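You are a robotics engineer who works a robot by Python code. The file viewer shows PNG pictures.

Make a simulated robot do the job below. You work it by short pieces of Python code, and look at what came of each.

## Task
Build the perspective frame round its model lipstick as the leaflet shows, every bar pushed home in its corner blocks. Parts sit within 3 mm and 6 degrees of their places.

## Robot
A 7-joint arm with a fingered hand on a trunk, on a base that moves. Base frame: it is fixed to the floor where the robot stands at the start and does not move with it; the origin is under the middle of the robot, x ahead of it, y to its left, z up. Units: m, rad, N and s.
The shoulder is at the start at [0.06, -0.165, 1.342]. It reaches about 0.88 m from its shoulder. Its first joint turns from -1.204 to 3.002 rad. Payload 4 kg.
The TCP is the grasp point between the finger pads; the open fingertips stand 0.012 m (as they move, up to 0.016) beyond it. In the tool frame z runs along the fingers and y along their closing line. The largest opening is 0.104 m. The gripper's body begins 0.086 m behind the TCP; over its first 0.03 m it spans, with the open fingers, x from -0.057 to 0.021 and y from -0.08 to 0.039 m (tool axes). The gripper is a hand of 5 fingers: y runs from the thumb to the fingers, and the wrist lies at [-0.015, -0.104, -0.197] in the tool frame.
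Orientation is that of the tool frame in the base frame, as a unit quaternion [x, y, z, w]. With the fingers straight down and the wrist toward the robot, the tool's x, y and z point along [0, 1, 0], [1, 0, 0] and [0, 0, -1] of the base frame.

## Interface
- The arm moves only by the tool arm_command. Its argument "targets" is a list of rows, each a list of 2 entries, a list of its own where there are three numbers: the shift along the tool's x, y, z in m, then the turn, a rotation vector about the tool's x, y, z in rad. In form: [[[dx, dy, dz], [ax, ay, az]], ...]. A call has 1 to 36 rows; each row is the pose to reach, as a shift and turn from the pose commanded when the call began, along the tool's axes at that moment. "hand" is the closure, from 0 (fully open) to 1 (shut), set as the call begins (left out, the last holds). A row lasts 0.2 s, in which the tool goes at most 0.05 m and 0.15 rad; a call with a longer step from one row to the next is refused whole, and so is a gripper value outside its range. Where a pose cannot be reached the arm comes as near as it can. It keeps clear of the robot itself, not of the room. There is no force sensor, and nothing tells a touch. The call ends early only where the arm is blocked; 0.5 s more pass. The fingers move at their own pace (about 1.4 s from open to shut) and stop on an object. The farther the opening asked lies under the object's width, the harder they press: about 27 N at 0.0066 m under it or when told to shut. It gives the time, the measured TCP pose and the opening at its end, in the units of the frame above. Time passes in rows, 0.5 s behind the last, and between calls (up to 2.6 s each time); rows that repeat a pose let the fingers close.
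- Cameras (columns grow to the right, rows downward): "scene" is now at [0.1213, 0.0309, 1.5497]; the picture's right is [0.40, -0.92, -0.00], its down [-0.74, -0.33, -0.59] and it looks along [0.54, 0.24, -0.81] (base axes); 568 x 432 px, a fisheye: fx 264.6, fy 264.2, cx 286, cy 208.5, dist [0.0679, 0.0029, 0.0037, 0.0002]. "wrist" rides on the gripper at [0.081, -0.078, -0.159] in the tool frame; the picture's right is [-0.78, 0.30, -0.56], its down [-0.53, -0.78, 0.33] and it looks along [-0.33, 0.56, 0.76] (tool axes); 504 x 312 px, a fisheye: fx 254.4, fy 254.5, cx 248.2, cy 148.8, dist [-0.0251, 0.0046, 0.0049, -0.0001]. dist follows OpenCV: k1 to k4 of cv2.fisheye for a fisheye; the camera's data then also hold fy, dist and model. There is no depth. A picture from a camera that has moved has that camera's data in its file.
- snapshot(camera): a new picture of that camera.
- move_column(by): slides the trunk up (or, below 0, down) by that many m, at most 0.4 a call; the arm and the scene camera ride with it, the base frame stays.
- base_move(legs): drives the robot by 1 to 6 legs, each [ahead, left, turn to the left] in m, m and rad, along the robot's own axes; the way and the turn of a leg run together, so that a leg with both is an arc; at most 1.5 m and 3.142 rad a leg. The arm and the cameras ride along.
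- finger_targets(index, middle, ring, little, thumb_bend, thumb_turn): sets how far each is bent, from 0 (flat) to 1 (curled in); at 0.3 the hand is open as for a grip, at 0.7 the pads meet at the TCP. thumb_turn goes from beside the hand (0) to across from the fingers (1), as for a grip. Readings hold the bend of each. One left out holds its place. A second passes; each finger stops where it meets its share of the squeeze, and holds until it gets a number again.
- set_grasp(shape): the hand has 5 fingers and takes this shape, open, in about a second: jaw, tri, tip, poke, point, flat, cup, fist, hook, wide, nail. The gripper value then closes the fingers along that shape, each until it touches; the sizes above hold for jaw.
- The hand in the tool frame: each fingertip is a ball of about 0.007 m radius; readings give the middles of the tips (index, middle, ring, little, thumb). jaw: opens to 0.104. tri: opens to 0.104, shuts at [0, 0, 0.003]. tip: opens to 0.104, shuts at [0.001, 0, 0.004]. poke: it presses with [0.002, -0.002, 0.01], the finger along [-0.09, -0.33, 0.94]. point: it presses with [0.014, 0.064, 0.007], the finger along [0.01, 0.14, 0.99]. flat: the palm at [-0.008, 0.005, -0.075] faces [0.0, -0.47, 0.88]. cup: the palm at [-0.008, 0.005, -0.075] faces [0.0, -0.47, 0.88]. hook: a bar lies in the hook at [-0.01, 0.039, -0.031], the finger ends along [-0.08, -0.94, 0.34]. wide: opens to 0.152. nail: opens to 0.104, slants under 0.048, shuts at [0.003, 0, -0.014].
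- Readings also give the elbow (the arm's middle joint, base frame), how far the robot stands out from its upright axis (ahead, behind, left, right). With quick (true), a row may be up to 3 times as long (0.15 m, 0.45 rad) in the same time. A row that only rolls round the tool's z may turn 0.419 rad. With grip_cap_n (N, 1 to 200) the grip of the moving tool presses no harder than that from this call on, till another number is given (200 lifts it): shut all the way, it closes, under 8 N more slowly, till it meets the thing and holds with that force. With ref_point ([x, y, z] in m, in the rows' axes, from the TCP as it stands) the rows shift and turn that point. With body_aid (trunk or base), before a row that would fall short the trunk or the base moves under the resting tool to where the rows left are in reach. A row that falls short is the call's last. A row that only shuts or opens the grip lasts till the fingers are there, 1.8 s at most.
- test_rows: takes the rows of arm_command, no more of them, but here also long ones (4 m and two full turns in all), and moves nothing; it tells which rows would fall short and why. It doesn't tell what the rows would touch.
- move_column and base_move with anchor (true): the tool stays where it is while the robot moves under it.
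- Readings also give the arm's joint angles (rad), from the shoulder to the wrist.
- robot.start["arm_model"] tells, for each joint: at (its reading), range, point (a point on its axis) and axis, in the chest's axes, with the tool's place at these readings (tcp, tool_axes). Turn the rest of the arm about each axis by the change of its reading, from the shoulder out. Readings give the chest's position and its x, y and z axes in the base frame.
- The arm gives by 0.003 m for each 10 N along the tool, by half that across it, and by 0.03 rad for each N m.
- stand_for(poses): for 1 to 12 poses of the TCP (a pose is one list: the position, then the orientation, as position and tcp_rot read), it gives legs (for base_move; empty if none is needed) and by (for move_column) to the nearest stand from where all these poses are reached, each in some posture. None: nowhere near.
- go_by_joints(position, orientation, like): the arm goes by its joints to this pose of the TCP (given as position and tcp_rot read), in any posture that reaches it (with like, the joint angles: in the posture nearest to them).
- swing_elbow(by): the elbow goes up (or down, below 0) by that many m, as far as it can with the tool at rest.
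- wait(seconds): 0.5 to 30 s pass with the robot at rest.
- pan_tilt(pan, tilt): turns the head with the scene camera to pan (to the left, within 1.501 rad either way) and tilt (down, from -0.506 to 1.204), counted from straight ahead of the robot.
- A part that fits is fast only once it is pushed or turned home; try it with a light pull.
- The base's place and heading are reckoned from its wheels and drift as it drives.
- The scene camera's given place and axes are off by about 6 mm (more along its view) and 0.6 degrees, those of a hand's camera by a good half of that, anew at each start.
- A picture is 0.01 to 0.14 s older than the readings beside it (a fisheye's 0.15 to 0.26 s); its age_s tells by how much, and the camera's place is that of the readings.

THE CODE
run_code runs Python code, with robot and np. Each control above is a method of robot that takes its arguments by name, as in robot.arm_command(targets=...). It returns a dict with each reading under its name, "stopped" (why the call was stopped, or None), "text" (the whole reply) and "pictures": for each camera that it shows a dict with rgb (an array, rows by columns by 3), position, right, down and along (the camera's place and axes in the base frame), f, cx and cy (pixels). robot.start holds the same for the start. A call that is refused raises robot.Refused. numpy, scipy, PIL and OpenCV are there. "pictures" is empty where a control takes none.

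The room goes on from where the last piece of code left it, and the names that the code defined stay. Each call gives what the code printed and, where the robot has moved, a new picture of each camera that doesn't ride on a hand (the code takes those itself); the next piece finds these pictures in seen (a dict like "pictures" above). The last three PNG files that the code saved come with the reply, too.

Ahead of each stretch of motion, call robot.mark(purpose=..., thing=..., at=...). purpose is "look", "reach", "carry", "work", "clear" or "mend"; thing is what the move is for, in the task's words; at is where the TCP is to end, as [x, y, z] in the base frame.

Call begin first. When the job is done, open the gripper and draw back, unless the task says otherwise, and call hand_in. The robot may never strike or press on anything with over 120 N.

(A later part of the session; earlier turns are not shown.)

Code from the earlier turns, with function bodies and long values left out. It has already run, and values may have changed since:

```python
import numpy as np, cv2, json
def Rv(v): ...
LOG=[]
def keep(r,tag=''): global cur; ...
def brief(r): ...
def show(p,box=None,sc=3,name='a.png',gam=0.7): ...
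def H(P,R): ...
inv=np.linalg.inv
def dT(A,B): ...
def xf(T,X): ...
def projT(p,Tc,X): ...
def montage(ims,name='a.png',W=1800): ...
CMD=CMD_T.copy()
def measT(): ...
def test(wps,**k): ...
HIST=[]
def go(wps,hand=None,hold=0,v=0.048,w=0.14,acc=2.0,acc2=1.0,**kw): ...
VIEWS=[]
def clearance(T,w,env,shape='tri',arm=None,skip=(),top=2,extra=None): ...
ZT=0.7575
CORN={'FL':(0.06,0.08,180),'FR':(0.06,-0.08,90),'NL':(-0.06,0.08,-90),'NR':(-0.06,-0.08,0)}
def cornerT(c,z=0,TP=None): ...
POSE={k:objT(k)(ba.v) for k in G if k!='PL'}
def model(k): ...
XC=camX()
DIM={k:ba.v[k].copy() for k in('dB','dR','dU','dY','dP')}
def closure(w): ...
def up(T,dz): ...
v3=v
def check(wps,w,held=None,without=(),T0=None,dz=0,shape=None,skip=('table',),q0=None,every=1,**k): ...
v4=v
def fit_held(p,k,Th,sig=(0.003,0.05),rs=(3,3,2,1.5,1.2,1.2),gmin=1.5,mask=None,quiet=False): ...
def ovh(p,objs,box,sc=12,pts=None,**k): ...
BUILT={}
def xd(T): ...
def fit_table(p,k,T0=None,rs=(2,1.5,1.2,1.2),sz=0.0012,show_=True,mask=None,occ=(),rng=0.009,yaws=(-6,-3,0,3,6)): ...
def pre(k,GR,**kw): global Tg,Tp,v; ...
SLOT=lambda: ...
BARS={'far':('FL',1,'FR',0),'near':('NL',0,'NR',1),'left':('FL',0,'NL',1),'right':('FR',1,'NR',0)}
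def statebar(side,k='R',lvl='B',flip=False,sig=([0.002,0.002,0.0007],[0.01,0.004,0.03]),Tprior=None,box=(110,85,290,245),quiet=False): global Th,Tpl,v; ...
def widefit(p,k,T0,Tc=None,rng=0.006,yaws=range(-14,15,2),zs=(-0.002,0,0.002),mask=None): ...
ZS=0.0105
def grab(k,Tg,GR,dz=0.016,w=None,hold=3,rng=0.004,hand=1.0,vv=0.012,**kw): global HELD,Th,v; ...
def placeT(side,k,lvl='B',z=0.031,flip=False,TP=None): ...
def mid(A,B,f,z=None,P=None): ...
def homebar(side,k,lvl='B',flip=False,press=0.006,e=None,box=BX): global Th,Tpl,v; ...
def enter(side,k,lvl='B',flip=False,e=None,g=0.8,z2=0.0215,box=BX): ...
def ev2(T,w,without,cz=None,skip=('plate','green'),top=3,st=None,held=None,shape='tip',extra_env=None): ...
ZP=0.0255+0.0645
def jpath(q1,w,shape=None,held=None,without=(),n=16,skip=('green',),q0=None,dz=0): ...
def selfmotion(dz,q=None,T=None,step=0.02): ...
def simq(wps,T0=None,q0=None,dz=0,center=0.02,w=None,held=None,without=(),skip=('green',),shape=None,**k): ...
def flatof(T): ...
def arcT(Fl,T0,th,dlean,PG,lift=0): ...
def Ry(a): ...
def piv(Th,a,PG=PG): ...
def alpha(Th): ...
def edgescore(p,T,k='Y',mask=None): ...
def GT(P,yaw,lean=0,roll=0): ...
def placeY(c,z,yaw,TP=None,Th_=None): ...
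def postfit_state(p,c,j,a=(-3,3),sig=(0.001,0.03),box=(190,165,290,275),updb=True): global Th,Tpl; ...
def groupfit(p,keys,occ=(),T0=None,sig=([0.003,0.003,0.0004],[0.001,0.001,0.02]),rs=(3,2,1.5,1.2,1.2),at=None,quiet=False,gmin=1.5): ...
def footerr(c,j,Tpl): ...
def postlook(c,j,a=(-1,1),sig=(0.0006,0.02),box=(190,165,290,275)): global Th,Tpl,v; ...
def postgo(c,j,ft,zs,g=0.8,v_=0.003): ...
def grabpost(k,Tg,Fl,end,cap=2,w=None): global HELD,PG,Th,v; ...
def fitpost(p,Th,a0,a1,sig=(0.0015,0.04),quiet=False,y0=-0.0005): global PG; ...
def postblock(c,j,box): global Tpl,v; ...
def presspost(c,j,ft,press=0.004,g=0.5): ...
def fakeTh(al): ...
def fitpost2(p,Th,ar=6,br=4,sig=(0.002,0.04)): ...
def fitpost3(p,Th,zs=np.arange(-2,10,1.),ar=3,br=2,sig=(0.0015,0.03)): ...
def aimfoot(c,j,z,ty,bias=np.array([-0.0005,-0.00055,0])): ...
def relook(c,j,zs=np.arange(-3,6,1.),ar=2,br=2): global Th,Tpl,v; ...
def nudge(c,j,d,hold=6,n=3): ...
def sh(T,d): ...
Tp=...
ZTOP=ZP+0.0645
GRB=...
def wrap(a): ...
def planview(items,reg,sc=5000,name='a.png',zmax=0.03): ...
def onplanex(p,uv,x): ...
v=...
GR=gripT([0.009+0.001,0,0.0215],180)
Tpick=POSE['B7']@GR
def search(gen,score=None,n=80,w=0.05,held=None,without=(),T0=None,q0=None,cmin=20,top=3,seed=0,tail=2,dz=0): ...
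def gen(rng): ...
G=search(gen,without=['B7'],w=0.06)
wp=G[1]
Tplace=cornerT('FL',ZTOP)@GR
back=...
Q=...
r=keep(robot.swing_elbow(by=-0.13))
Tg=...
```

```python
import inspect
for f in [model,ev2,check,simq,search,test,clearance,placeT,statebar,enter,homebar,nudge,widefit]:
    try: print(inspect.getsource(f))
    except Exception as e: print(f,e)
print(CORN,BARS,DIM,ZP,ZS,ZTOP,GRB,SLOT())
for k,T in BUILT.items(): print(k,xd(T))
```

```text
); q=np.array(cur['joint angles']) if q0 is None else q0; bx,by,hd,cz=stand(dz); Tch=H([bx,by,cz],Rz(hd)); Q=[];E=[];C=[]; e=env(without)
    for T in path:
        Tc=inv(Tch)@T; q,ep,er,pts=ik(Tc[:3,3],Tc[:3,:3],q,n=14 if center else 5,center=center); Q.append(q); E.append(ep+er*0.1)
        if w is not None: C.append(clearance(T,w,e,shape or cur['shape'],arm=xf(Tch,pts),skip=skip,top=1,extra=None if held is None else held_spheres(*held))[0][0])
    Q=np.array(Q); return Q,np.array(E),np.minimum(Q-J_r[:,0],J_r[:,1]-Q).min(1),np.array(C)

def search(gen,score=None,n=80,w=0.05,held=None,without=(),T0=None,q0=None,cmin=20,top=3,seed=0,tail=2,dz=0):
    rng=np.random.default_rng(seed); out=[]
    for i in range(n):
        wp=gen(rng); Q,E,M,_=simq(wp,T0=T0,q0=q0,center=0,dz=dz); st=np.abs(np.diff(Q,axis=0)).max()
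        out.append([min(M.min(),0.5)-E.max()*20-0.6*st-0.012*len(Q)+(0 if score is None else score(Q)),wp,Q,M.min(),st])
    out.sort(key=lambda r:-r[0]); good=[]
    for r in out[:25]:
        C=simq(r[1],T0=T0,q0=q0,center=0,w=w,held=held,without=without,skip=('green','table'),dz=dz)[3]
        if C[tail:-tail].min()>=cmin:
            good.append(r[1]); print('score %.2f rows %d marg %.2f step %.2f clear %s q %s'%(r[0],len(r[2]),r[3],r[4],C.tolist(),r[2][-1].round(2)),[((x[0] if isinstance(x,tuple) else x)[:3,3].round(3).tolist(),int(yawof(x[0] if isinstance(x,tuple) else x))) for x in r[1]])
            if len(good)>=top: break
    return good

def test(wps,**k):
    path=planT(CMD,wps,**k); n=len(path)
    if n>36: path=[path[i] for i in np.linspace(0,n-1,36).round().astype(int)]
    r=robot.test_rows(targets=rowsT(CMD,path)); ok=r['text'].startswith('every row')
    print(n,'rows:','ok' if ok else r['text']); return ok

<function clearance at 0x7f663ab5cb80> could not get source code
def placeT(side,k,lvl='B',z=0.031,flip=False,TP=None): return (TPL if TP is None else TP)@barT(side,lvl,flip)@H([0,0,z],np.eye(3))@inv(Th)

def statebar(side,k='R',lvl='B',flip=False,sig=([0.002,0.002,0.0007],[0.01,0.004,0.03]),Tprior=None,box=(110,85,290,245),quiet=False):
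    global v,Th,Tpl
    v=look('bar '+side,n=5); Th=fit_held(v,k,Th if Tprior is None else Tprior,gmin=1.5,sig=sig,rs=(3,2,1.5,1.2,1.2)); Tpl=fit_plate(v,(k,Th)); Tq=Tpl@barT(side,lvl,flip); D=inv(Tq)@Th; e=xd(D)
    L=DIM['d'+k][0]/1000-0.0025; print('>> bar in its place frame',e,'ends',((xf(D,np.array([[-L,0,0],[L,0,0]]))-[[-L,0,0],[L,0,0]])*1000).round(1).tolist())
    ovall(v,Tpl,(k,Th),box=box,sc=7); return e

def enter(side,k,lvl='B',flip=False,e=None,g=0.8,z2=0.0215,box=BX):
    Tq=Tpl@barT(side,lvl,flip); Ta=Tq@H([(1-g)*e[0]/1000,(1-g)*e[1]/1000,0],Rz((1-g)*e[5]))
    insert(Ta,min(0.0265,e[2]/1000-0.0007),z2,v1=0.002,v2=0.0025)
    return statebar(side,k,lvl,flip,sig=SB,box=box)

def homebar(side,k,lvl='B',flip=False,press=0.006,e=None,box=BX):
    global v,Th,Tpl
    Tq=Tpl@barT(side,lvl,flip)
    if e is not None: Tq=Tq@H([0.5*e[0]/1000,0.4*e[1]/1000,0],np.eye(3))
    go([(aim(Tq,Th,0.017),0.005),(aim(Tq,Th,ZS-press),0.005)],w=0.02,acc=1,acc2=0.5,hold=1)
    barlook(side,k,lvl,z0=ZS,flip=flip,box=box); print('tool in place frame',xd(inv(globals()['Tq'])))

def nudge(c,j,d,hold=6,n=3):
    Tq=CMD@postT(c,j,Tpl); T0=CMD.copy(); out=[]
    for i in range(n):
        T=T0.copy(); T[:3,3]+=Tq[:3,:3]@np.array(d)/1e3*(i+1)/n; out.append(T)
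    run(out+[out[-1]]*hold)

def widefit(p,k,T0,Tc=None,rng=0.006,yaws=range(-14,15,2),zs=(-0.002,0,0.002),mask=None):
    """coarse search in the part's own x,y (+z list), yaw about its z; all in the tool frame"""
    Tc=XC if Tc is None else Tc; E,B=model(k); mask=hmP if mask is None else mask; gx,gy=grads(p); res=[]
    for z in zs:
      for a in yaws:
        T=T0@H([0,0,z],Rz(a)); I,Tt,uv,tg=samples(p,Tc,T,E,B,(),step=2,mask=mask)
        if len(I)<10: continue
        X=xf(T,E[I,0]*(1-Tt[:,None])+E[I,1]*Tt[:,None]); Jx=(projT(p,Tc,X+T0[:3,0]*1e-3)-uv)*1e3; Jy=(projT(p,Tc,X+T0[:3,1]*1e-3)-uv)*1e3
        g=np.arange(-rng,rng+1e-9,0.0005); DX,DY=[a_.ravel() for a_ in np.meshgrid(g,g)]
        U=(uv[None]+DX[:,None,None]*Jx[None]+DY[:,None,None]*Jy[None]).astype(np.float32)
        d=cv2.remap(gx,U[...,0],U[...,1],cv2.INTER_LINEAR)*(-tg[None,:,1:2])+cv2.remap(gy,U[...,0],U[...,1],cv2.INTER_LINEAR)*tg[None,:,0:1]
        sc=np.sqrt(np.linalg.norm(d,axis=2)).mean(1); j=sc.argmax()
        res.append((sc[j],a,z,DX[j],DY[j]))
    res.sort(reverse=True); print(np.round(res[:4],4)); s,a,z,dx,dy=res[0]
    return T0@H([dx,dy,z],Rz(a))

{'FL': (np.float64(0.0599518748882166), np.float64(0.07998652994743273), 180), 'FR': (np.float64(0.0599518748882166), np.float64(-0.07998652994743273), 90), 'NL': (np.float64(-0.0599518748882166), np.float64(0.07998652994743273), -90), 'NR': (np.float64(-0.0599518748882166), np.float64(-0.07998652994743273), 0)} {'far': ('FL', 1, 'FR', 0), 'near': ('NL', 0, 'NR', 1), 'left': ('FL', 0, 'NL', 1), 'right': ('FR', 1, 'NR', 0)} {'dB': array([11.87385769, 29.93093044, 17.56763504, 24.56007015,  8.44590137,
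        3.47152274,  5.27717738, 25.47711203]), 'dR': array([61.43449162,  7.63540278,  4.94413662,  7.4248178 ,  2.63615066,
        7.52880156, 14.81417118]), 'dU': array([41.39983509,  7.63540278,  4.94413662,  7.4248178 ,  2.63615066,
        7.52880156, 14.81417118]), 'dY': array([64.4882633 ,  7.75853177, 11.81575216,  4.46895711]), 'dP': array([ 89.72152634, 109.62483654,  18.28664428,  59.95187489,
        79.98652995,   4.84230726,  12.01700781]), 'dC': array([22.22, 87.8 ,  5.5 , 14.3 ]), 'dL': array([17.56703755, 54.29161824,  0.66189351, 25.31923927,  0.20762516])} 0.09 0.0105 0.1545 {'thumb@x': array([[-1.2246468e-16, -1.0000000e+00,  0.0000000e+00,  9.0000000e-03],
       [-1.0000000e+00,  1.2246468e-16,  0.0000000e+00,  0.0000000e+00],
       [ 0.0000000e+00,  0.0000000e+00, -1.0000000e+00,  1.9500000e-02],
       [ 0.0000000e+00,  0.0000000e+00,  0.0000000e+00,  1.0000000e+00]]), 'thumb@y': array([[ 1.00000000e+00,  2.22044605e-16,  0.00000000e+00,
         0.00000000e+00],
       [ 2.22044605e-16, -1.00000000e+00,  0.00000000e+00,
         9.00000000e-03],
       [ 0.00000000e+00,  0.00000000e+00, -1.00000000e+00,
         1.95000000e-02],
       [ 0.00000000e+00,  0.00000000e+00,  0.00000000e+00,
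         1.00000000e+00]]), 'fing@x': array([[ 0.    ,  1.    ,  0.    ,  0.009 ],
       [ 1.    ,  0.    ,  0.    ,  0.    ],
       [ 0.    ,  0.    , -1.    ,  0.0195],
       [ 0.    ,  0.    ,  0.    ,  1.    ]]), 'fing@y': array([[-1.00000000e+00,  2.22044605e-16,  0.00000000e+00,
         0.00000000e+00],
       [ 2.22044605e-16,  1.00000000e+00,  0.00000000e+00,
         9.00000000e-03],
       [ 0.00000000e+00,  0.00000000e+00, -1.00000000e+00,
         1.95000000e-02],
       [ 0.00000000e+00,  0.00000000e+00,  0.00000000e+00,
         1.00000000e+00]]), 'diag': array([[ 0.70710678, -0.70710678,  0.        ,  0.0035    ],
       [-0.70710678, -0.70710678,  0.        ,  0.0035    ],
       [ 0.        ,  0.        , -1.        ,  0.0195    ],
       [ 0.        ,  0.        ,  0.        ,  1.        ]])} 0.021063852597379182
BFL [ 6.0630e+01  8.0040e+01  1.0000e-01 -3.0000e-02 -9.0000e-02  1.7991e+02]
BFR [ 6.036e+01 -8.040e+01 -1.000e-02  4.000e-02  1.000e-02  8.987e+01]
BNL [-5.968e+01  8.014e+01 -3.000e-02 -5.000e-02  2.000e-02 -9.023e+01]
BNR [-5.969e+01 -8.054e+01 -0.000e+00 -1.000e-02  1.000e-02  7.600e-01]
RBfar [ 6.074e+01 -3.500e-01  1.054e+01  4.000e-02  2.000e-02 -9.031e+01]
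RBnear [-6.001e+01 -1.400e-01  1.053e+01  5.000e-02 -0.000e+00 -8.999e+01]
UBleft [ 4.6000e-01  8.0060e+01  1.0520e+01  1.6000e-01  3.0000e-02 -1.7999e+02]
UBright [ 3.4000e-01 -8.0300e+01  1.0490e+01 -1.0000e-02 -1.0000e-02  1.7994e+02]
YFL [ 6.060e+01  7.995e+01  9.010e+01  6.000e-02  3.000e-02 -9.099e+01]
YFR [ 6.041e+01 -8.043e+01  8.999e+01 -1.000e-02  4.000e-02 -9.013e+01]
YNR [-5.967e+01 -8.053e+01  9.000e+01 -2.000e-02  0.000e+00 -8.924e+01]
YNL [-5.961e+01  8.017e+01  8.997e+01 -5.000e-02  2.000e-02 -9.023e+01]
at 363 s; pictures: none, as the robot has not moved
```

```python
import os
E,B=model('B'); print(np.round(np.array(B)*1000,1) if not isinstance(B,list) else [np.round(np.array(b)*1000,1).tolist() for b in B])
import PIL.Image as Im
s=robot.snapshot(camera='scene')['pictures']['scene']; Im.fromarray(s['rgb']).resize((1136,864),Im.LANCZOS).save('a.png')
print([f for f in os.listdir('.') if 'leaf' in f.lower()][:20])
show(v,name='b.png',sc=2)
```

```text
[[-11.9  17.6 -11.9  11.9   0.   25.5]
 [ 17.6  29.9   8.4  11.9   0.   25.5]
 [ 17.6  29.9 -11.9  -8.4   0.   25.5]
 [ 24.6  29.9   3.5   8.4   0.   25.5]
 [ 24.6  29.9  -8.4  -3.5   0.   25.5]
 [-11.9  11.9 -11.9  17.6   0.   25.5]
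 [  8.4  11.9  17.6  29.9   0.   25.5]
 [-11.9  -8.4  17.6  29.9   0.   25.5]
 [  3.5   8.4  24.6  29.9   0.   25.5]
 [ -8.4  -3.5  24.6  29.9   0.   25.5]]
[]
at 363 s; pictures: a.png, b.png
```

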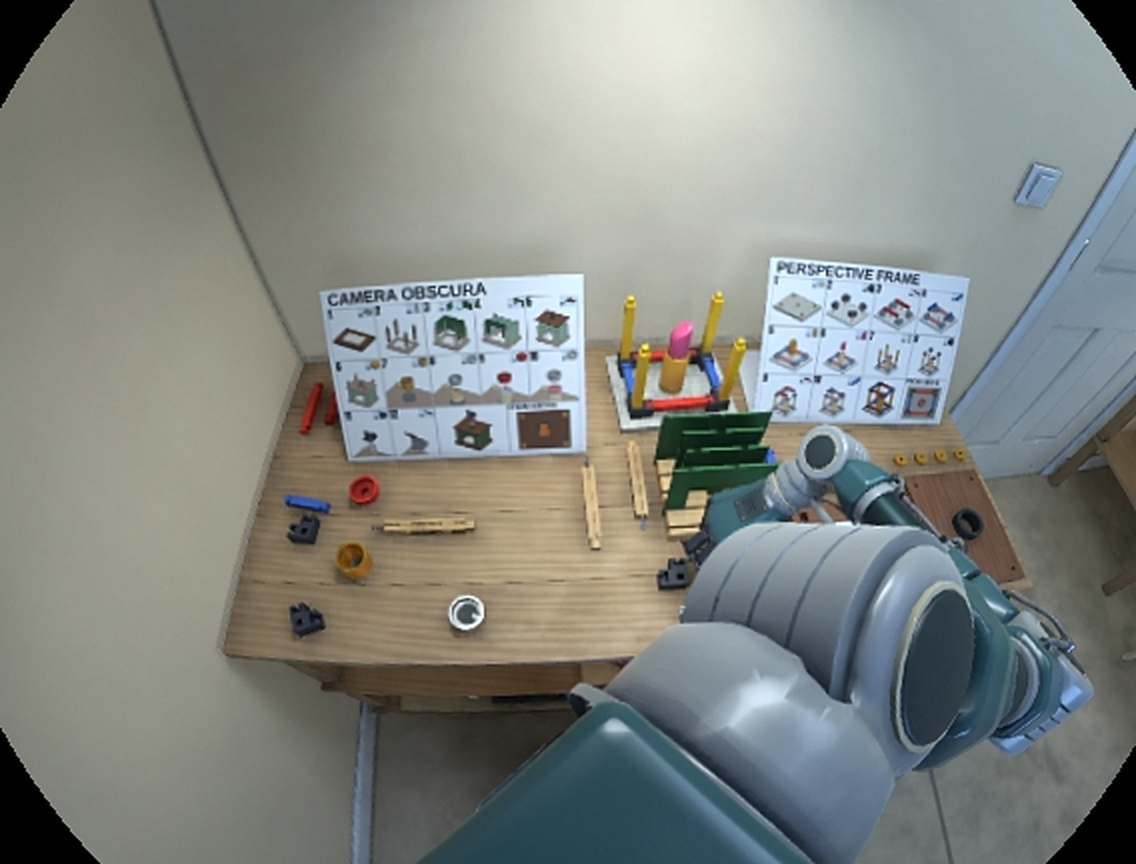

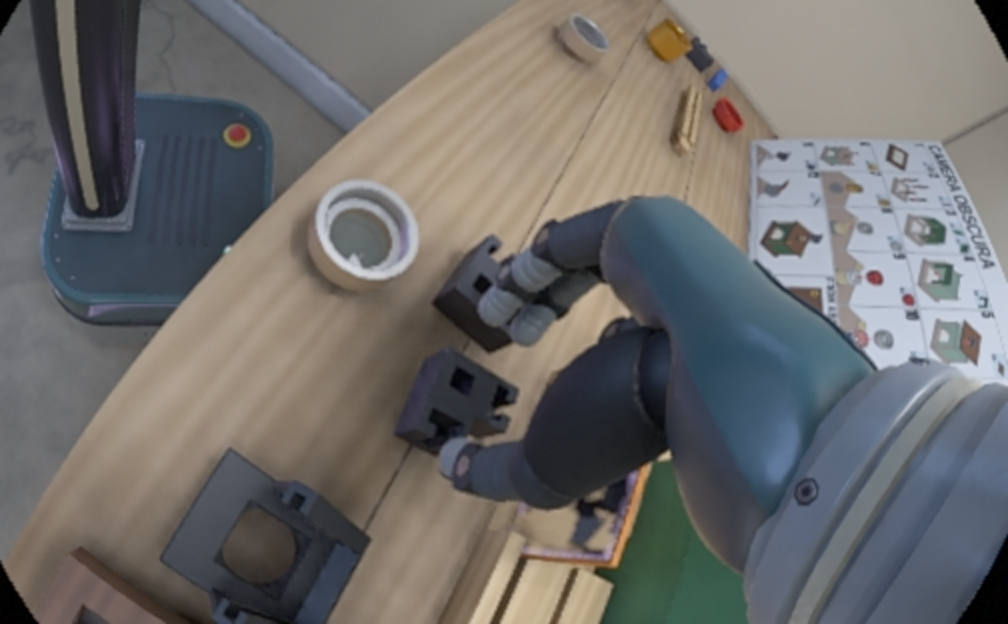

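```python
print(dT(Tg,CMD).round(1))
Th=grab('B7',Tg,GR)
Th=fit_held(v,'B',Th,gmin=1.0,sig=(0.001,0.02)); print(xd(Th@GR))
montage([ovh(v,[(Th,*model('B'))],(170,135,290,255),7),show(v,(170,135,290,255),7,None,0.7)],'a.png'); show(v,name='b.png',sc=2)
```

```text
[  2.3   0.8 -39.1   0.2   0.2   0.2]
7 rows: ok
t 364.7 P [0.601, -0.0163, 0.7855] yaw 101.7 z [-0.002  0.022 -1.   ] w 0.0481 q [-0.806, 0.555, 0.651, 1.641, 1.566, -1.288, -1.733] elb [0.343, -0.1753, 1.0927] chest z 1.3003  
   meas-cmd mm [-1.4 -0.4  5.5] deg [ 1.07 -0.06  0.09]
t 366.2 P [0.6006, -0.0156, 0.7834] yaw 101.8 z [-0.004  0.022 -1.   ] w 0.0318 q [-0.806, 0.555, 0.649, 1.641, 1.566, -1.29, -1.733] elb [0.3428, -0.1762, 1.0905] chest z 1.3002  
   meas-cmd mm [-1.8  0.3  3.4] deg [1.06 0.05 0.21]
[[0.0079, 0.0221, 0.0035], [-0.0095, 0.022, 0.0018], [-0.0244, -0.0071, -0.0589], [-0.0358, -0.0081, -0.0643], [-0.0001, -0.0231, 0.0021]]
B7 moved [-1.5 -4.2 -1.5 -0.   0.  -0.1] sd [0.21 0.3  0.51] [(195, 205, 0.3)]
grip vs plan [ 2.38 -3.81  1.4   0.02  0.01  0.14]
B in hand moved mm [-0.1  0.2 -1.3] deg [-0.75 -1.2  -0.26] sd [0.3  0.31 0.49] [0.43 0.42 0.29] [(188, 191, 0.18)]
[ 1.89 -3.29  2.46  1.22  0.77  0.41]
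at 366 s; pictures: scene, a.png, b.png
```

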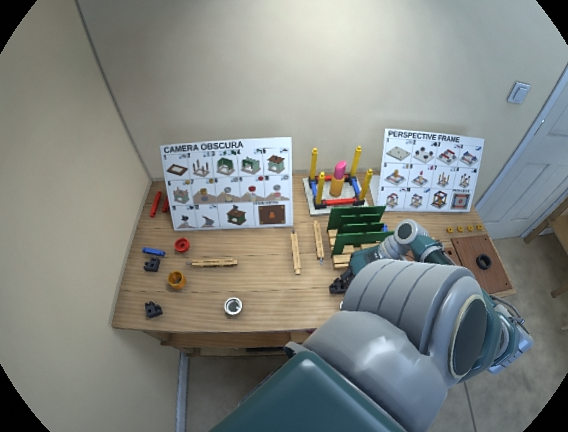

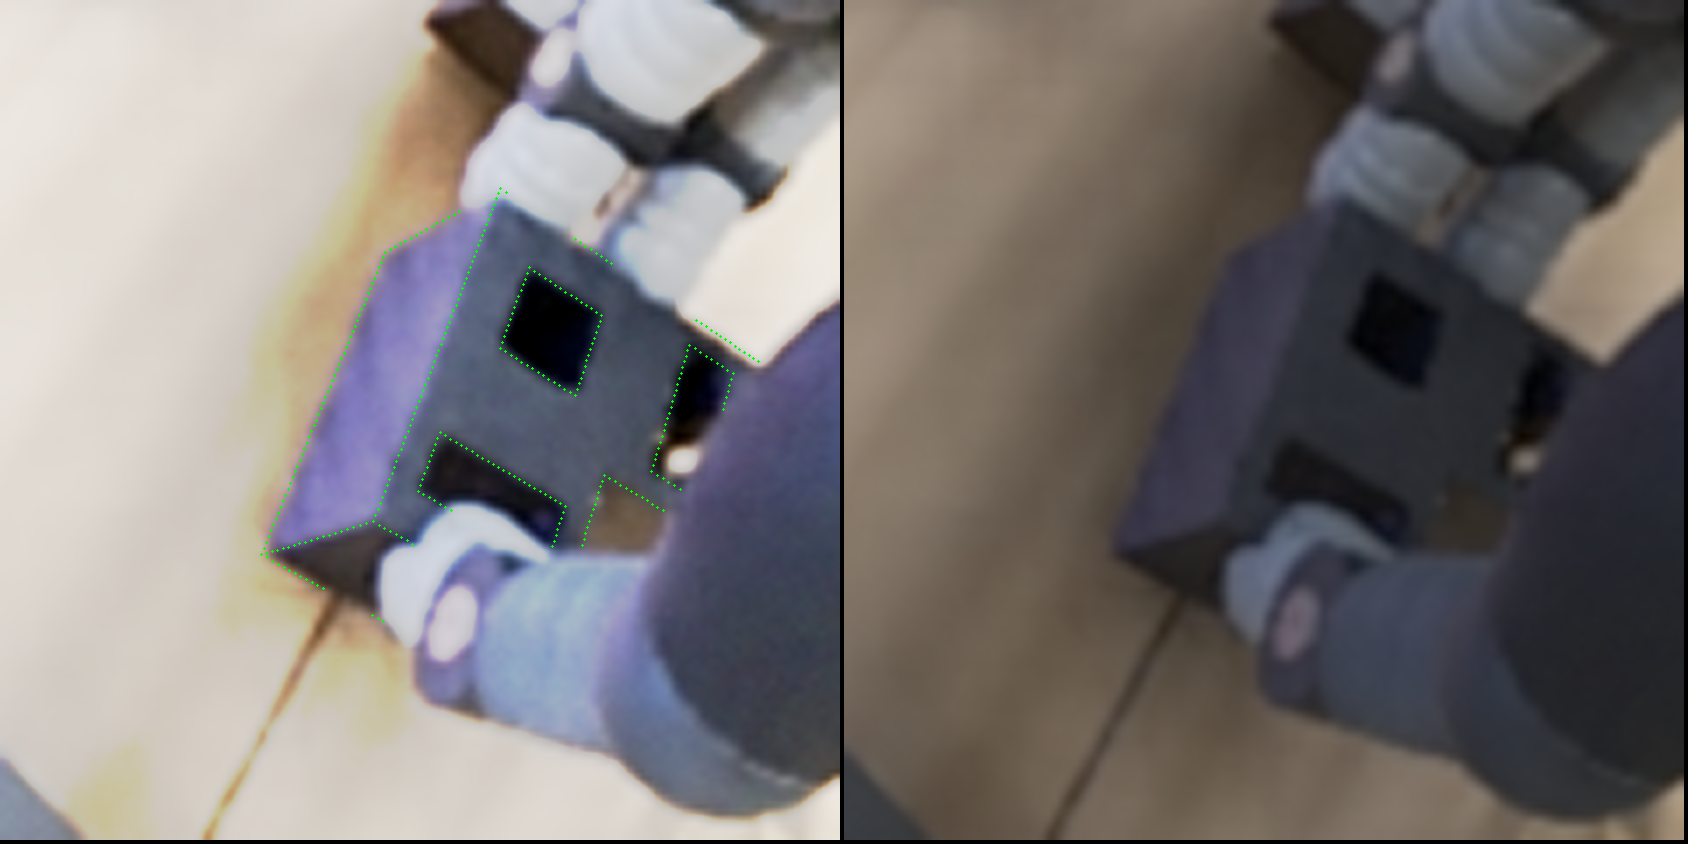

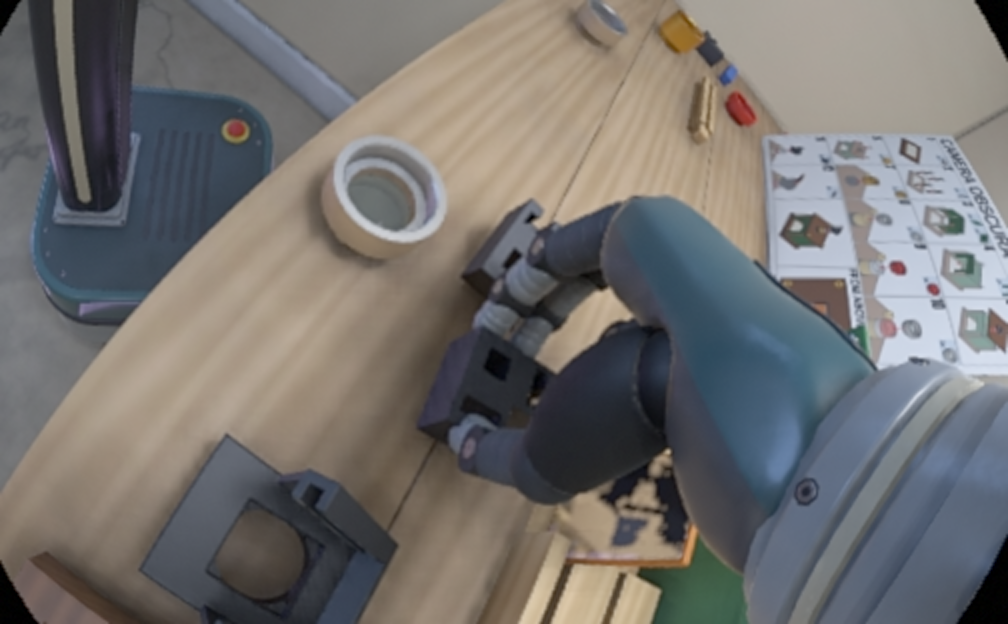

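```python
print(cur['text'] if 'text' in cur else cur.keys())
tips=np.array(cur['fingertips']); print('tips in block frame',(xf(inv(Th),tips)*1000).round(1))
box=(170,135,290,255); sc=8
im=cv2.resize(v['rgb'][box[1]:box[3],box[0]:box[2]],None,fx=sc,fy=sc,interpolation=cv2.INTER_CUBIC)
im=(255*(im/255.)**0.6).astype(np.uint8)
for t in tips[[0,1,4]]:
    c=projT(v,XC,t[None])[0]; r=254.4*0.007/np.linalg.norm(t-XC[:3,3])
    cv2.circle(im,tuple(((c-box[:2]+0.5)*sc).astype(int).tolist()),int(r*sc),(255,0,0),1)
Im.fromarray(im).save('a.png')
```

```text
t: 366.2
position: [0.6006, -0.0156, 0.7834]
tcp_rot: [-0.103, 0.995, 0.011, -0.001]
gripper_width: 0.0318
shape: tri
bend: [0.59, 0.6, 0.98, 0.98, 0.57, 1.0]
fingertips: [[0.0079, 0.0221, 0.0035], [-0.0095, 0.022, 0.0018], [-0.0244, -0.0071, -0.0589], [-0.0358, -0.0081, -0.0643], [-0.0001, -0.0231, 0.0021]]
joint angles: [-0.806, 0.555, 0.649, 1.641, 1.566, -1.29, -1.733]
elbow: [0.3428, -0.1762, 1.0905]
joints allow a turn about the tool's z of: [1.571, -2.618]
trunk travel left (down, up): [-0.795, 0.115]
robot x, y, heading: [0.1833, 0.1652, 0.788]
stands out: [0.24, 0.24, 0.24, 0.585]
chest position: [0.1877, 0.1627, 1.3002]
chest axes: [[0.7099, 0.7043, 0.0015], [-0.7043, 0.7099, 0.0029], [0.001, -0.0031, 1.0]]
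head pan, tilt: [-0.75, 0.899]
tips in block frame [[-15.4  -6.2  20.9]
 [-15.3  11.2  22.8]
 [ 14.9  25.5  83.1]
 [ 16.   36.8  88.6]
 [ 29.8   2.1  21.5]]
at 366 s; pictures: a.png
```

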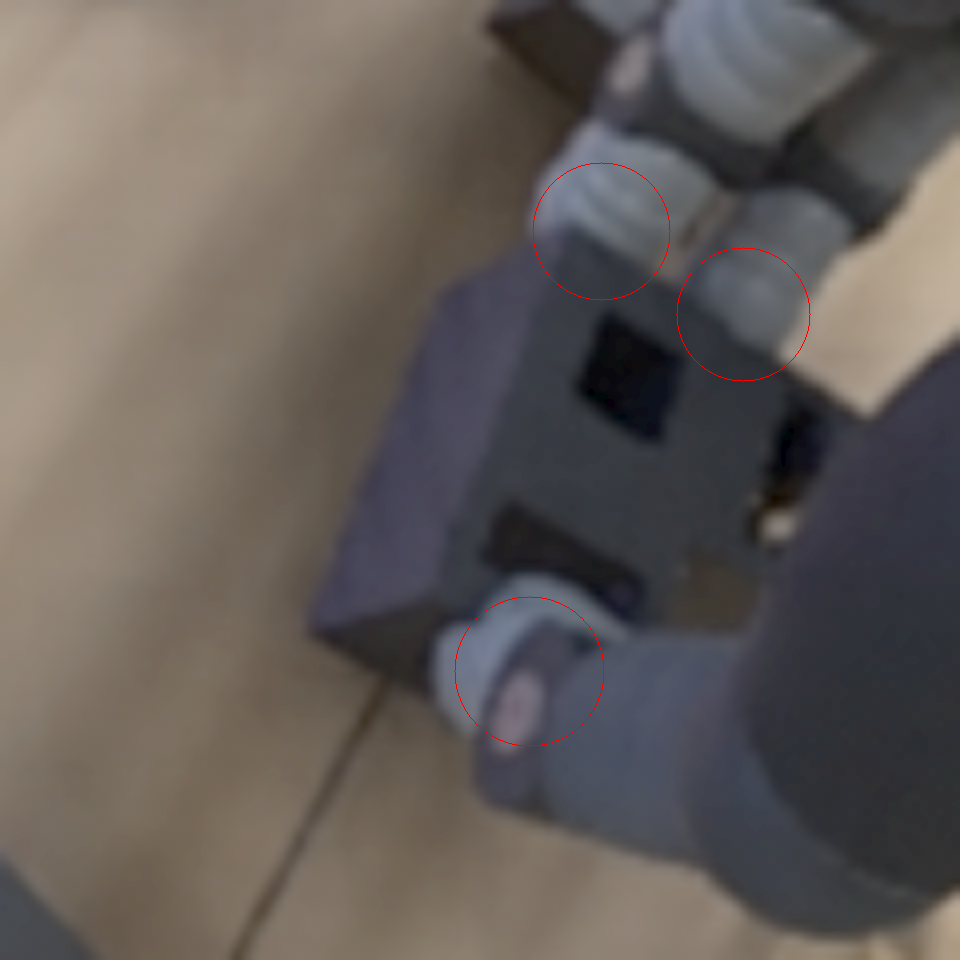

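```python
print(v.keys())
for n in ['v1','v2','v3','v4','v_press','v5','v6','v7','v8','v9','v10','v11','v12']:
    p=globals()[n]; print(n,{k:(p[k] if not hasattr(p[k],'shape') else '') for k in p if k in('w','tag','name','tips','t')},p['T'][:3,3].round(3))
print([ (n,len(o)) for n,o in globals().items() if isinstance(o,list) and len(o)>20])
```

```text
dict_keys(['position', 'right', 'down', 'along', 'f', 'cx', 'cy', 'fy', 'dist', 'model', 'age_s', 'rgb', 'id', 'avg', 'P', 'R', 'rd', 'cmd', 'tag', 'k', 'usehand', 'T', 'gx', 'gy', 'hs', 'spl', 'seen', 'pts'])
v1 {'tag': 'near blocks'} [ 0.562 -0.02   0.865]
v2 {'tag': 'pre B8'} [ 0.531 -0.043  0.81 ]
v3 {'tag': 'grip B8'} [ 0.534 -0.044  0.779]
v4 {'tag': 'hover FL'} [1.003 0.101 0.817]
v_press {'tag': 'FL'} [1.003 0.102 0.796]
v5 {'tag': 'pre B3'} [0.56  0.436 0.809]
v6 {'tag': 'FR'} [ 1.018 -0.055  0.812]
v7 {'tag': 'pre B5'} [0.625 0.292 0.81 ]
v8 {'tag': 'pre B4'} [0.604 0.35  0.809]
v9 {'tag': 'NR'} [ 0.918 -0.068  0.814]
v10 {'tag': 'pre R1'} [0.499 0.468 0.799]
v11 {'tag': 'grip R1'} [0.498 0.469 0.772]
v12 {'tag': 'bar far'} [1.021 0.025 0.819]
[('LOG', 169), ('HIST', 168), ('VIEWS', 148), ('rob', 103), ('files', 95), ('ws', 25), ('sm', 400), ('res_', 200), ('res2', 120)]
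at 366 s; pictures: none, as the robot has not moved
```

```python
for i,r in enumerate(LOG[:45]):
    print(i,r.get('t'),r.get('position'),r.get('gripper_width'),r.get('shape'),r.get('fingertips') and [r['fingertips'][j] for j in (0,1,4)])
```

```text
0 None None None None None
1 None None None None None
2 None None None None None
3 None None None None None
4 None None None None None
5 None None None None None
6 None None None None None
7 None None None None None
8 None None None None None
9 None None None None None
10 None None None None None
11 None None None None None
12 None None None None None
13 None None None None None
14 None None None None None
15 None None None None None
16 None None None None None
17 None None None None None
18 None None None None None
19 None None None None None
20 None None None None None
21 None None None None None
22 None None None None None
23 None None None None None
24 None None None None None
25 None None None None None
26 None None None None None
27 None None None None None
28 None None None None None
29 None None None None None
30 None None None None None
31 None None None None None
32 None None None None None
33 None None None None None
34 None None None None None
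35 None None None None None
36 None None None None None
37 None None None None None
38 None None None None None
39 None None None None None
40 None None None None None
41 None None None None None
42 None None None None None
43 None None None None None
44 None None None None None
at 366 s; pictures: none, as the robot has not moved
```

```python
print(LOG[3].keys())
for i,p in enumerate(VIEWS[:48]):
    r=p['rd']; 
    if isinstance(r,dict): print(i,p['tag'],r.get('gripper_width'),r.get('shape'),[r['fingertips'][j] for j in (0,1,4)] if 'fingertips' in r else '')
p=v3
montage([show(v3,(170,135,290,255),7,None,0.7),show(v4,(170,135,290,255),7,None,0.7)],'a.png')
```

```text
dict_keys(['cam', 'p', 'r', 'tag'])
0 leaflet 0.1018 tri [[0.0092, 0.0578, 0.0037], [-0.0088, 0.0592, 0.0038], [-0.0003, -0.0592, 0.0027]]
1 near blocks 0.0718 tri [[0.0082, 0.0442, 0.0044], [-0.0081, 0.0427, 0.0031], [0.0006, -0.0442, 0.0027]]
2 pre B8 0.0462 tri [[0.0097, 0.03, 0.0042], [-0.0079, 0.0301, 0.004], [-0.0002, -0.0311, 0.0031]]
3 grip B8 0.0273 tri [[0.0096, 0.0207, 0.0039], [-0.009, 0.0193, 0.0035], [0.0002, -0.019, 0.0021]]
4 hover FL 0.0233 tri [[0.0088, 0.0196, 0.0025], [-0.0084, 0.0192, 0.0036], [0.0002, -0.0173, 0.0015]]
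5 hover FL 0.0233 tri [[0.0088, 0.0196, 0.0025], [-0.0084, 0.0192, 0.0036], [0.0002, -0.0173, 0.0015]]
6 over FL 0.0233 tri [[0.0088, 0.0196, 0.0025], [-0.0084, 0.0192, 0.0036], [0.0002, -0.0173, 0.0015]]
7 FL 0.0233 tri [[0.0088, 0.0196, 0.0025], [-0.0084, 0.0192, 0.0036], [-0.0008, -0.018, 0.0018]]
8 FL 0.0233 tri [[0.0088, 0.0196, 0.0025], [-0.0097, 0.019, 0.0031], [-0.0008, -0.018, 0.0018]]
9 FL 0.0233 tri [[0.0072, 0.0196, 0.0033], [-0.0101, 0.0194, 0.0037], [-0.0008, -0.018, 0.0018]]
10 FL 0.0233 tri [[0.0072, 0.0196, 0.0033], [-0.01, 0.0194, 0.0036], [-0.0008, -0.018, 0.0018]]
11 FL 0.0233 tri [[0.0072, 0.0196, 0.0033], [-0.01, 0.0194, 0.0036], [-0.0008, -0.018, 0.0018]]
12 FL 0.0234 tri [[0.0072, 0.0196, 0.0033], [-0.01, 0.0194, 0.0036], [-0.0008, -0.018, 0.0018]]
13 FL 0.0236 tri [[0.0072, 0.0196, 0.0033], [-0.01, 0.0194, 0.0036], [-0.0008, -0.018, 0.0018]]
14 FL 0.0235 tri [[0.0072, 0.0196, 0.0033], [-0.0106, 0.0173, 0.0036], [-0.0003, -0.0183, 0.0031]]
15 FL 0.0236 tri [[0.0077, 0.0189, 0.0035], [-0.0106, 0.0173, 0.0036], [-0.0009, -0.0187, 0.0032]]
16 FL 0.0238 tri [[0.0077, 0.0189, 0.0035], [-0.0106, 0.0173, 0.0036], [-0.0009, -0.0187, 0.0032]]
17 pre B3 0.0547 tri [[0.0093, 0.0346, 0.0033], [-0.0084, 0.0345, 0.0037], [0.0007, -0.0346, 0.0039]]
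18 grip B3 0.0368 tri [[0.0081, 0.023, 0.0037], [-0.009, 0.0244, 0.0037], [0.0, -0.0263, 0.0032]]
19 FR 0.0314 tri [[0.0081, 0.023, 0.0037], [-0.009, 0.0244, 0.0037], [0.0001, -0.0264, 0.0025]]
20 FR 0.0314 tri [[0.0081, 0.023, 0.0037], [-0.009, 0.0244, 0.0037], [0.0001, -0.0264, 0.0025]]
21 FR 0.0314 tri [[0.0081, 0.023, 0.0037], [-0.009, 0.0244, 0.0037], [0.0001, -0.0252, 0.0028]]
22 FR 0.0314 tri [[0.0081, 0.023, 0.0037], [-0.009, 0.0244, 0.0037], [-0.0015, -0.0257, 0.0025]]
23 pre B5 0.0545 tri [[0.0081, 0.0336, 0.0041], [-0.0086, 0.0341, 0.0037], [0.0003, -0.0346, 0.0027]]
24 grip B5 0.0341 tri [[0.0079, 0.0244, 0.005], [-0.0096, 0.0249, 0.0038], [0.0008, -0.0262, 0.0025]]
25 NL 0.0321 tri [[0.0079, 0.0244, 0.005], [-0.0096, 0.0249, 0.0038], [-0.001, -0.026, 0.0032]]
26 NL 0.0314 tri [[0.0079, 0.0244, 0.005], [-0.0079, 0.0241, 0.004], [-0.001, -0.026, 0.0032]]
27 NL 0.0314 tri [[0.0079, 0.0244, 0.005], [-0.0079, 0.0241, 0.004], [0.0004, -0.0262, 0.0031]]
28 NL 0.0314 tri [[0.0079, 0.0244, 0.005], [-0.0087, 0.025, 0.0046], [-0.0003, -0.0262, 0.0029]]
29 pre B4 0.053 tri [[0.0089, 0.0336, 0.0042], [-0.009, 0.0339, 0.0041], [-0.0004, -0.0342, 0.0035]]
30 grip B4 0.0381 tri [[0.0093, 0.0252, 0.0034], [-0.0094, 0.0246, 0.0032], [0.0, -0.0265, 0.0026]]
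31 NR 0.0321 tri [[0.0078, 0.0236, 0.0039], [-0.0091, 0.0257, 0.004], [-0.0002, -0.026, 0.0031]]
32 NR 0.0322 tri [[0.0094, 0.0236, 0.0041], [-0.0098, 0.0231, 0.0047], [-0.0002, -0.026, 0.0031]]
33 NR 0.0322 tri [[0.0094, 0.0236, 0.0041], [-0.0102, 0.0239, 0.003], [-0.0002, -0.026, 0.0031]]
34 NR 0.0322 tri [[0.0094, 0.0236, 0.0041], [-0.0102, 0.0239, 0.003], [-0.0014, -0.0257, 0.0029]]
35 pre R1 0.0528 tri [[0.0088, 0.0341, 0.0046], [-0.0097, 0.0325, 0.0045], [-0.0006, -0.0352, 0.0036]]
36 grip R1 0.0056 tri [[0.0073, 0.0083, 0.0036], [-0.0131, 0.0083, 0.0036], [-0.0005, -0.0169, 0.0025]]
37 bar far 0.0049 tri [[0.0023, 0.0076, 0.0033], [-0.0085, 0.0081, 0.0027], [0.0013, -0.0146, 0.0029]]
38 bar far 0.0031 tri [[0.0122, 0.0052, 0.0032], [-0.0087, 0.0106, 0.0043], [-0.0048, -0.0138, 0.0031]]
39 bar far 0.0033 tri [[0.0104, 0.0071, 0.0038], [-0.0087, 0.0106, 0.0043], [-0.0037, -0.0137, 0.0026]]
40 mend0 0.0033 tri [[0.0104, 0.0071, 0.0038], [-0.0087, 0.0106, 0.0043], [-0.0037, -0.0137, 0.0026]]
41 reopen 0.0303 tri [[0.0097, 0.0222, 0.0037], [-0.0088, 0.0233, 0.004], [0.0001, -0.024, 0.0034]]
42 bar far 0.0152 tri [[0.008, 0.0133, 0.0031], [-0.0085, 0.0133, 0.0046], [-0.0001, -0.013, 0.0022]]
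43 bar far 0.0141 tri [[0.0086, 0.0129, 0.0033], [-0.0091, 0.0116, 0.0042], [-0.001, -0.0145, 0.0039]]
44 bar far 0.0139 tri [[0.0094, 0.0138, 0.0035], [-0.0091, 0.0116, 0.0042], [-0.001, -0.0145, 0.0039]]
45 bar far 0.0235 tri [[0.0084, 0.019, 0.0038], [-0.0091, 0.0194, 0.0041], [0.0, -0.0206, 0.0026]]
46 bar far 0.0082 tri [[0.0078, 0.0091, 0.0042], [-0.0103, 0.01, 0.0032], [-0.0007, -0.0131, 0.0018]]
47 bar far 0.0085 tri [[0.0083, 0.01, 0.004], [-0.0125, 0.009, 0.0023], [0.0001, -0.0136, 0.0033]]
at 366 s; pictures: a.png
```

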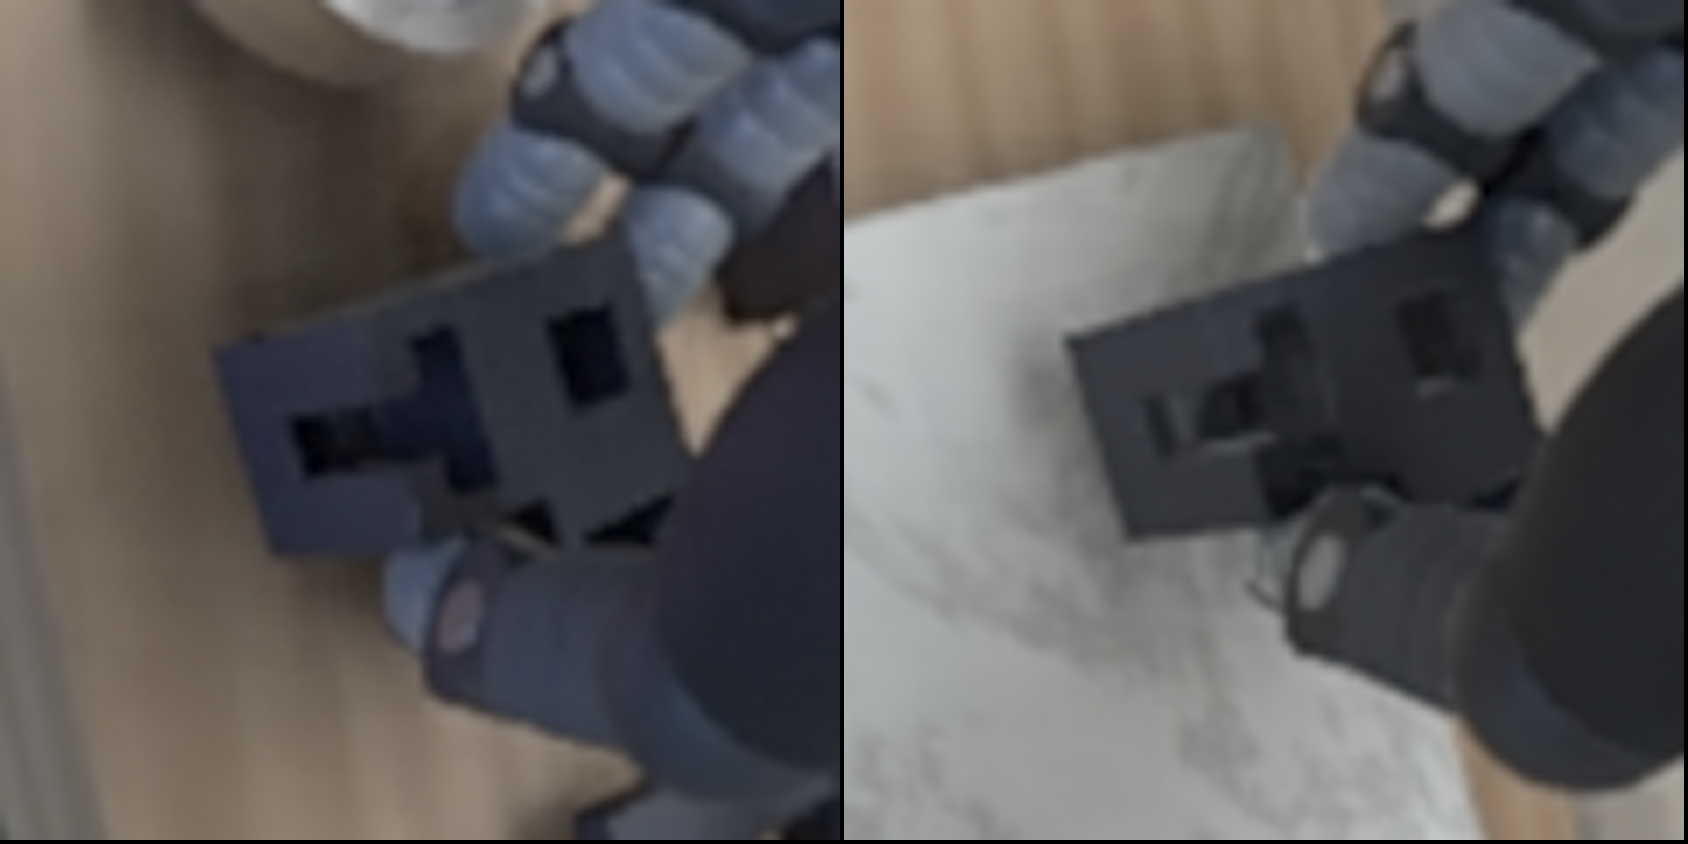

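```python
bx=(180,145,280,245)
ims=[show(p,bx,5,None,0.7) for p in (VIEWS[18],VIEWS[24],VIEWS[30],v)]
montage(ims,'a.png')
for i in (18,24,30): print(VIEWS[i]['T'][:3,3],VIEWS[i]['rd']['bend'])
print(cur['bend'])
for h in HIST[-3:]: print(dT(h[1],h[0]).round(1))
```

```text
[0.56079592 0.44127163 0.77820431] [0.57, 0.57, 0.96, 0.97, 0.55, 1.0]
[0.62695808 0.29770976 0.77534091] [0.57, 0.57, 0.98, 0.99, 0.55, 1.0]
[0.60361718 0.35196834 0.77858771] [0.56, 0.57, 0.96, 0.97, 0.54, 1.0]
[0.59, 0.6, 0.98, 0.98, 0.57, 1.0]
[-1.3 -0.  -0.5 -0.3 -0.1 -0.1]
[-1.4 -0.4  5.5  1.1 -0.1  0.1]
[-1.8  0.3  3.4  1.1  0.1  0.2]
at 366 s; pictures: a.png
```

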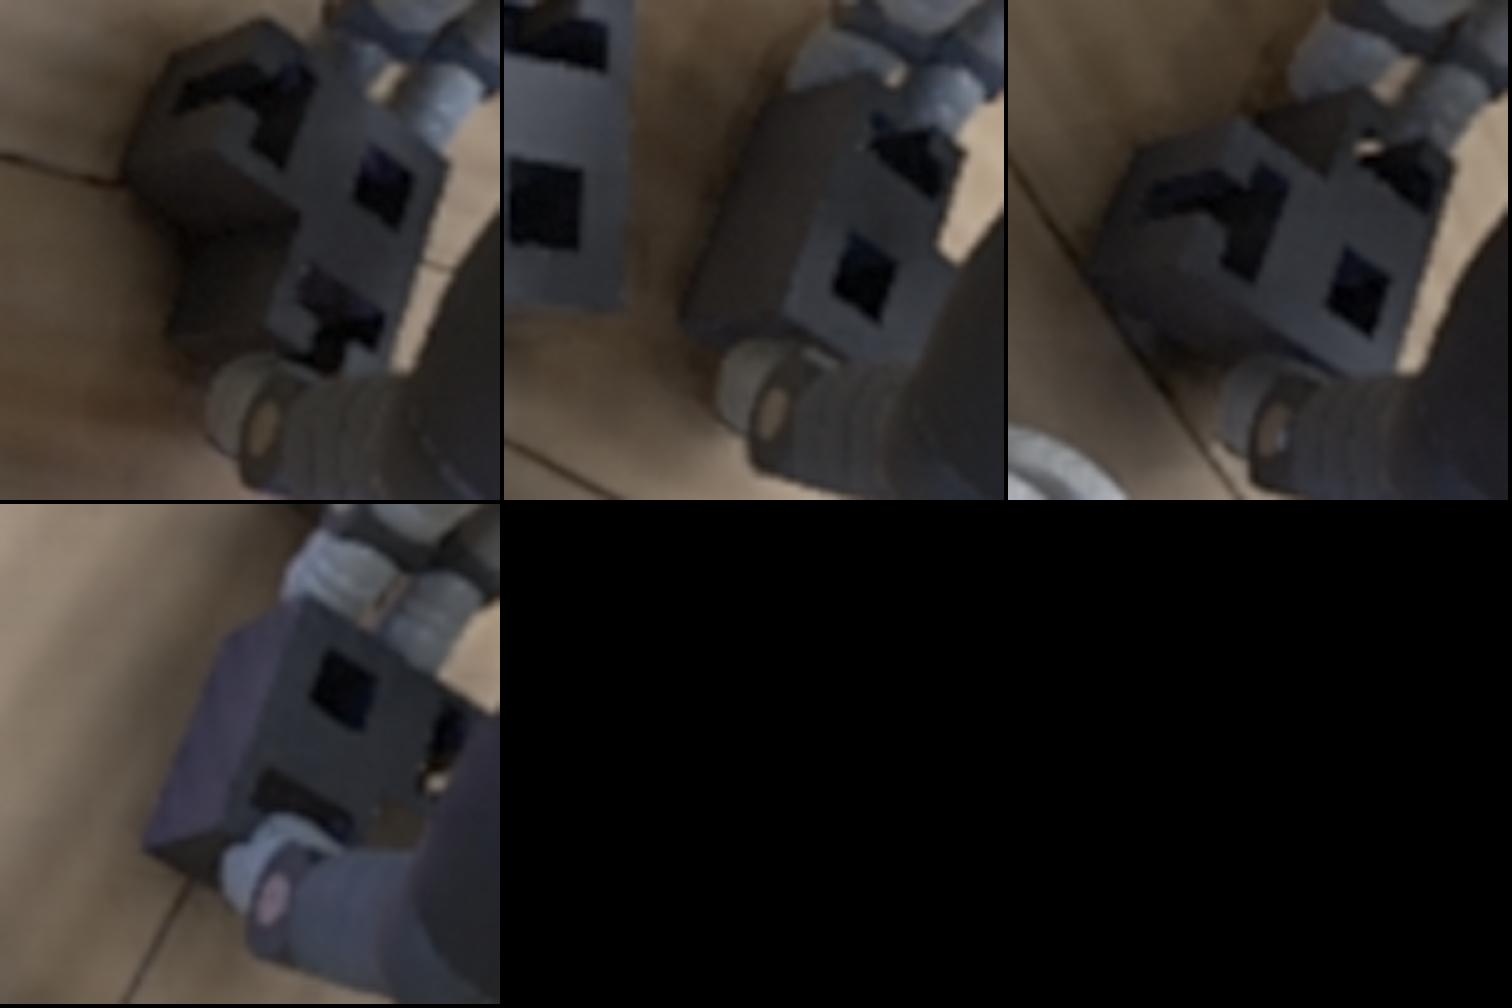

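```python
B7pre=VIEWS[-2]['T']@Tp if VIEWS[-2]['tag'].startswith('pre') else None
print([p['tag'] for p in VIEWS[-4:]])
print('B7 before',xd(B7pre),'now',xd(v['T']@Th)); print('B6 before',xd(POSE['B6']))
B6old=POSE['B6'].copy()
T6=fit_table(v,'B6',rng=0.006); print('B6 now',xd(v['T']@T6))
tips=np.array(cur['fingertips']); print('tips in B6 frame',(xf(inv(T6),tips)*1000).round(1)[[0,1,4]])
bx=(200,90,300,210)
montage([ovh(v,[(T6,*model('B'))],bx,7),show(v,bx,7,None,0.7)],'a.png')
```

```text
['post NL', 'posts', 'pre B7', 'grip B7']
B7 before [ 5.9939e+02 -5.8700e+00  7.5758e+02 -3.0000e-02  2.0000e-02 -7.8520e+01] now [ 5.9629e+02 -9.9900e+00  7.5916e+02 -6.3000e-01  4.8000e-01 -7.8540e+01]
B6 before [5.8240e+02 4.2390e+01 7.5682e+02 0.0000e+00 3.0000e-02 2.0900e+00]
B6 moved [-1.7  0.3  0.6  0.   0.   1.2] sd [0.21 0.84 0.87] [(97, 115, 0.43)]
B6 now [5.8067e+02 4.2720e+01 7.5737e+02 2.0000e-02 4.0000e-02 3.2800e+00]
tips in B6 frame [[  4.5 -39.1  22.8]
 [ 21.7 -36.7  24.5]
 [ 19.2 -82.7  23.3]]
at 366 s; pictures: a.png
```

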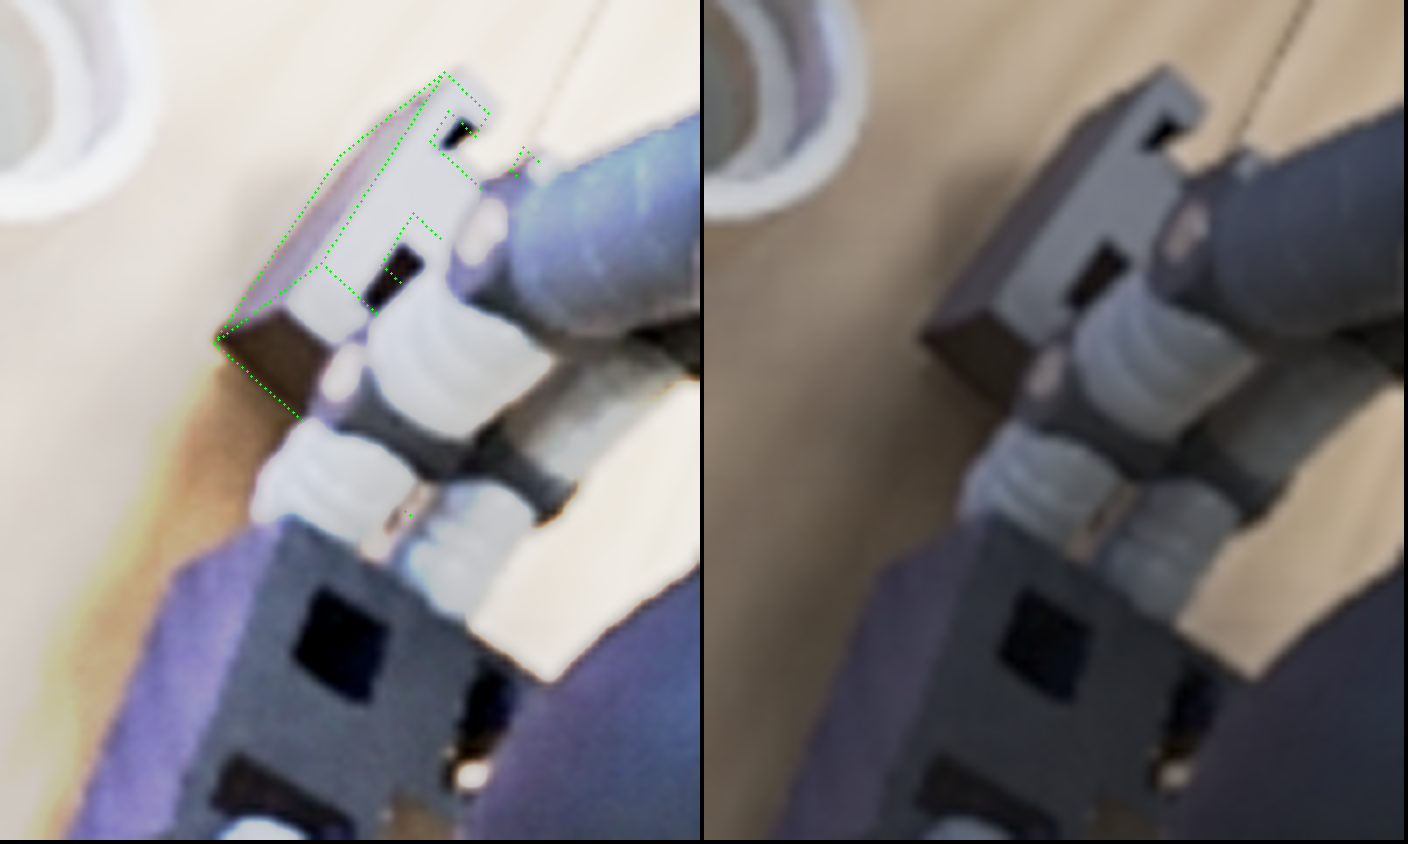

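```python
T0=inv(v['T'])@B6old; res=[]
E,B=model('B')
import itertools
for ax,ay,dy in itertools.product((-20,-10,0,10,20),(-10,0,10),(-0.008,-0.004,0,0.004)):
    T=T0@H([0,dy,0],Rv(np.radians([ax,ay,0])))
    # rest on the table
    C=xf(v['T']@T,np.array([[x,y,0] for x,y in[(-.0119,-.0119),(.0299,-.0119),(.0299,.0119),(.0119,.0299),(-.0119,.0299)]])); 
    T=inv(v['T'])@up(v['T']@T,ZT-C[:,2].min())
    try:
        T=fit_held(v,'B',T,sig=(0.003,0.1),quiet=True); res.append((edgescore(v,'B',T) if True else 0,T))
    except Exception as e: err=e
print(len(res)); 
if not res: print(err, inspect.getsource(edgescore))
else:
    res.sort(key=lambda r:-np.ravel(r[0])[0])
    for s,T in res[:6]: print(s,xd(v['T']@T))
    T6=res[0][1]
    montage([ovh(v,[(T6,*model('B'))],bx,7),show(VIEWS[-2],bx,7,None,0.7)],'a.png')
```

```text
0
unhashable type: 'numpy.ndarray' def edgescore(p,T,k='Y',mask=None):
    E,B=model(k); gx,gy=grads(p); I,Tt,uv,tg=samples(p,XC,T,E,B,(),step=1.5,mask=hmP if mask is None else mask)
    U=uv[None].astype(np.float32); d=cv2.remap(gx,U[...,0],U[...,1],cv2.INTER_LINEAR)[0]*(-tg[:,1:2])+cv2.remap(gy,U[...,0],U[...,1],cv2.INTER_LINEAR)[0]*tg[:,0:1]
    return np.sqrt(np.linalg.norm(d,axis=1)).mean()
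at 366 s; pictures: none, as the robot has not moved
```

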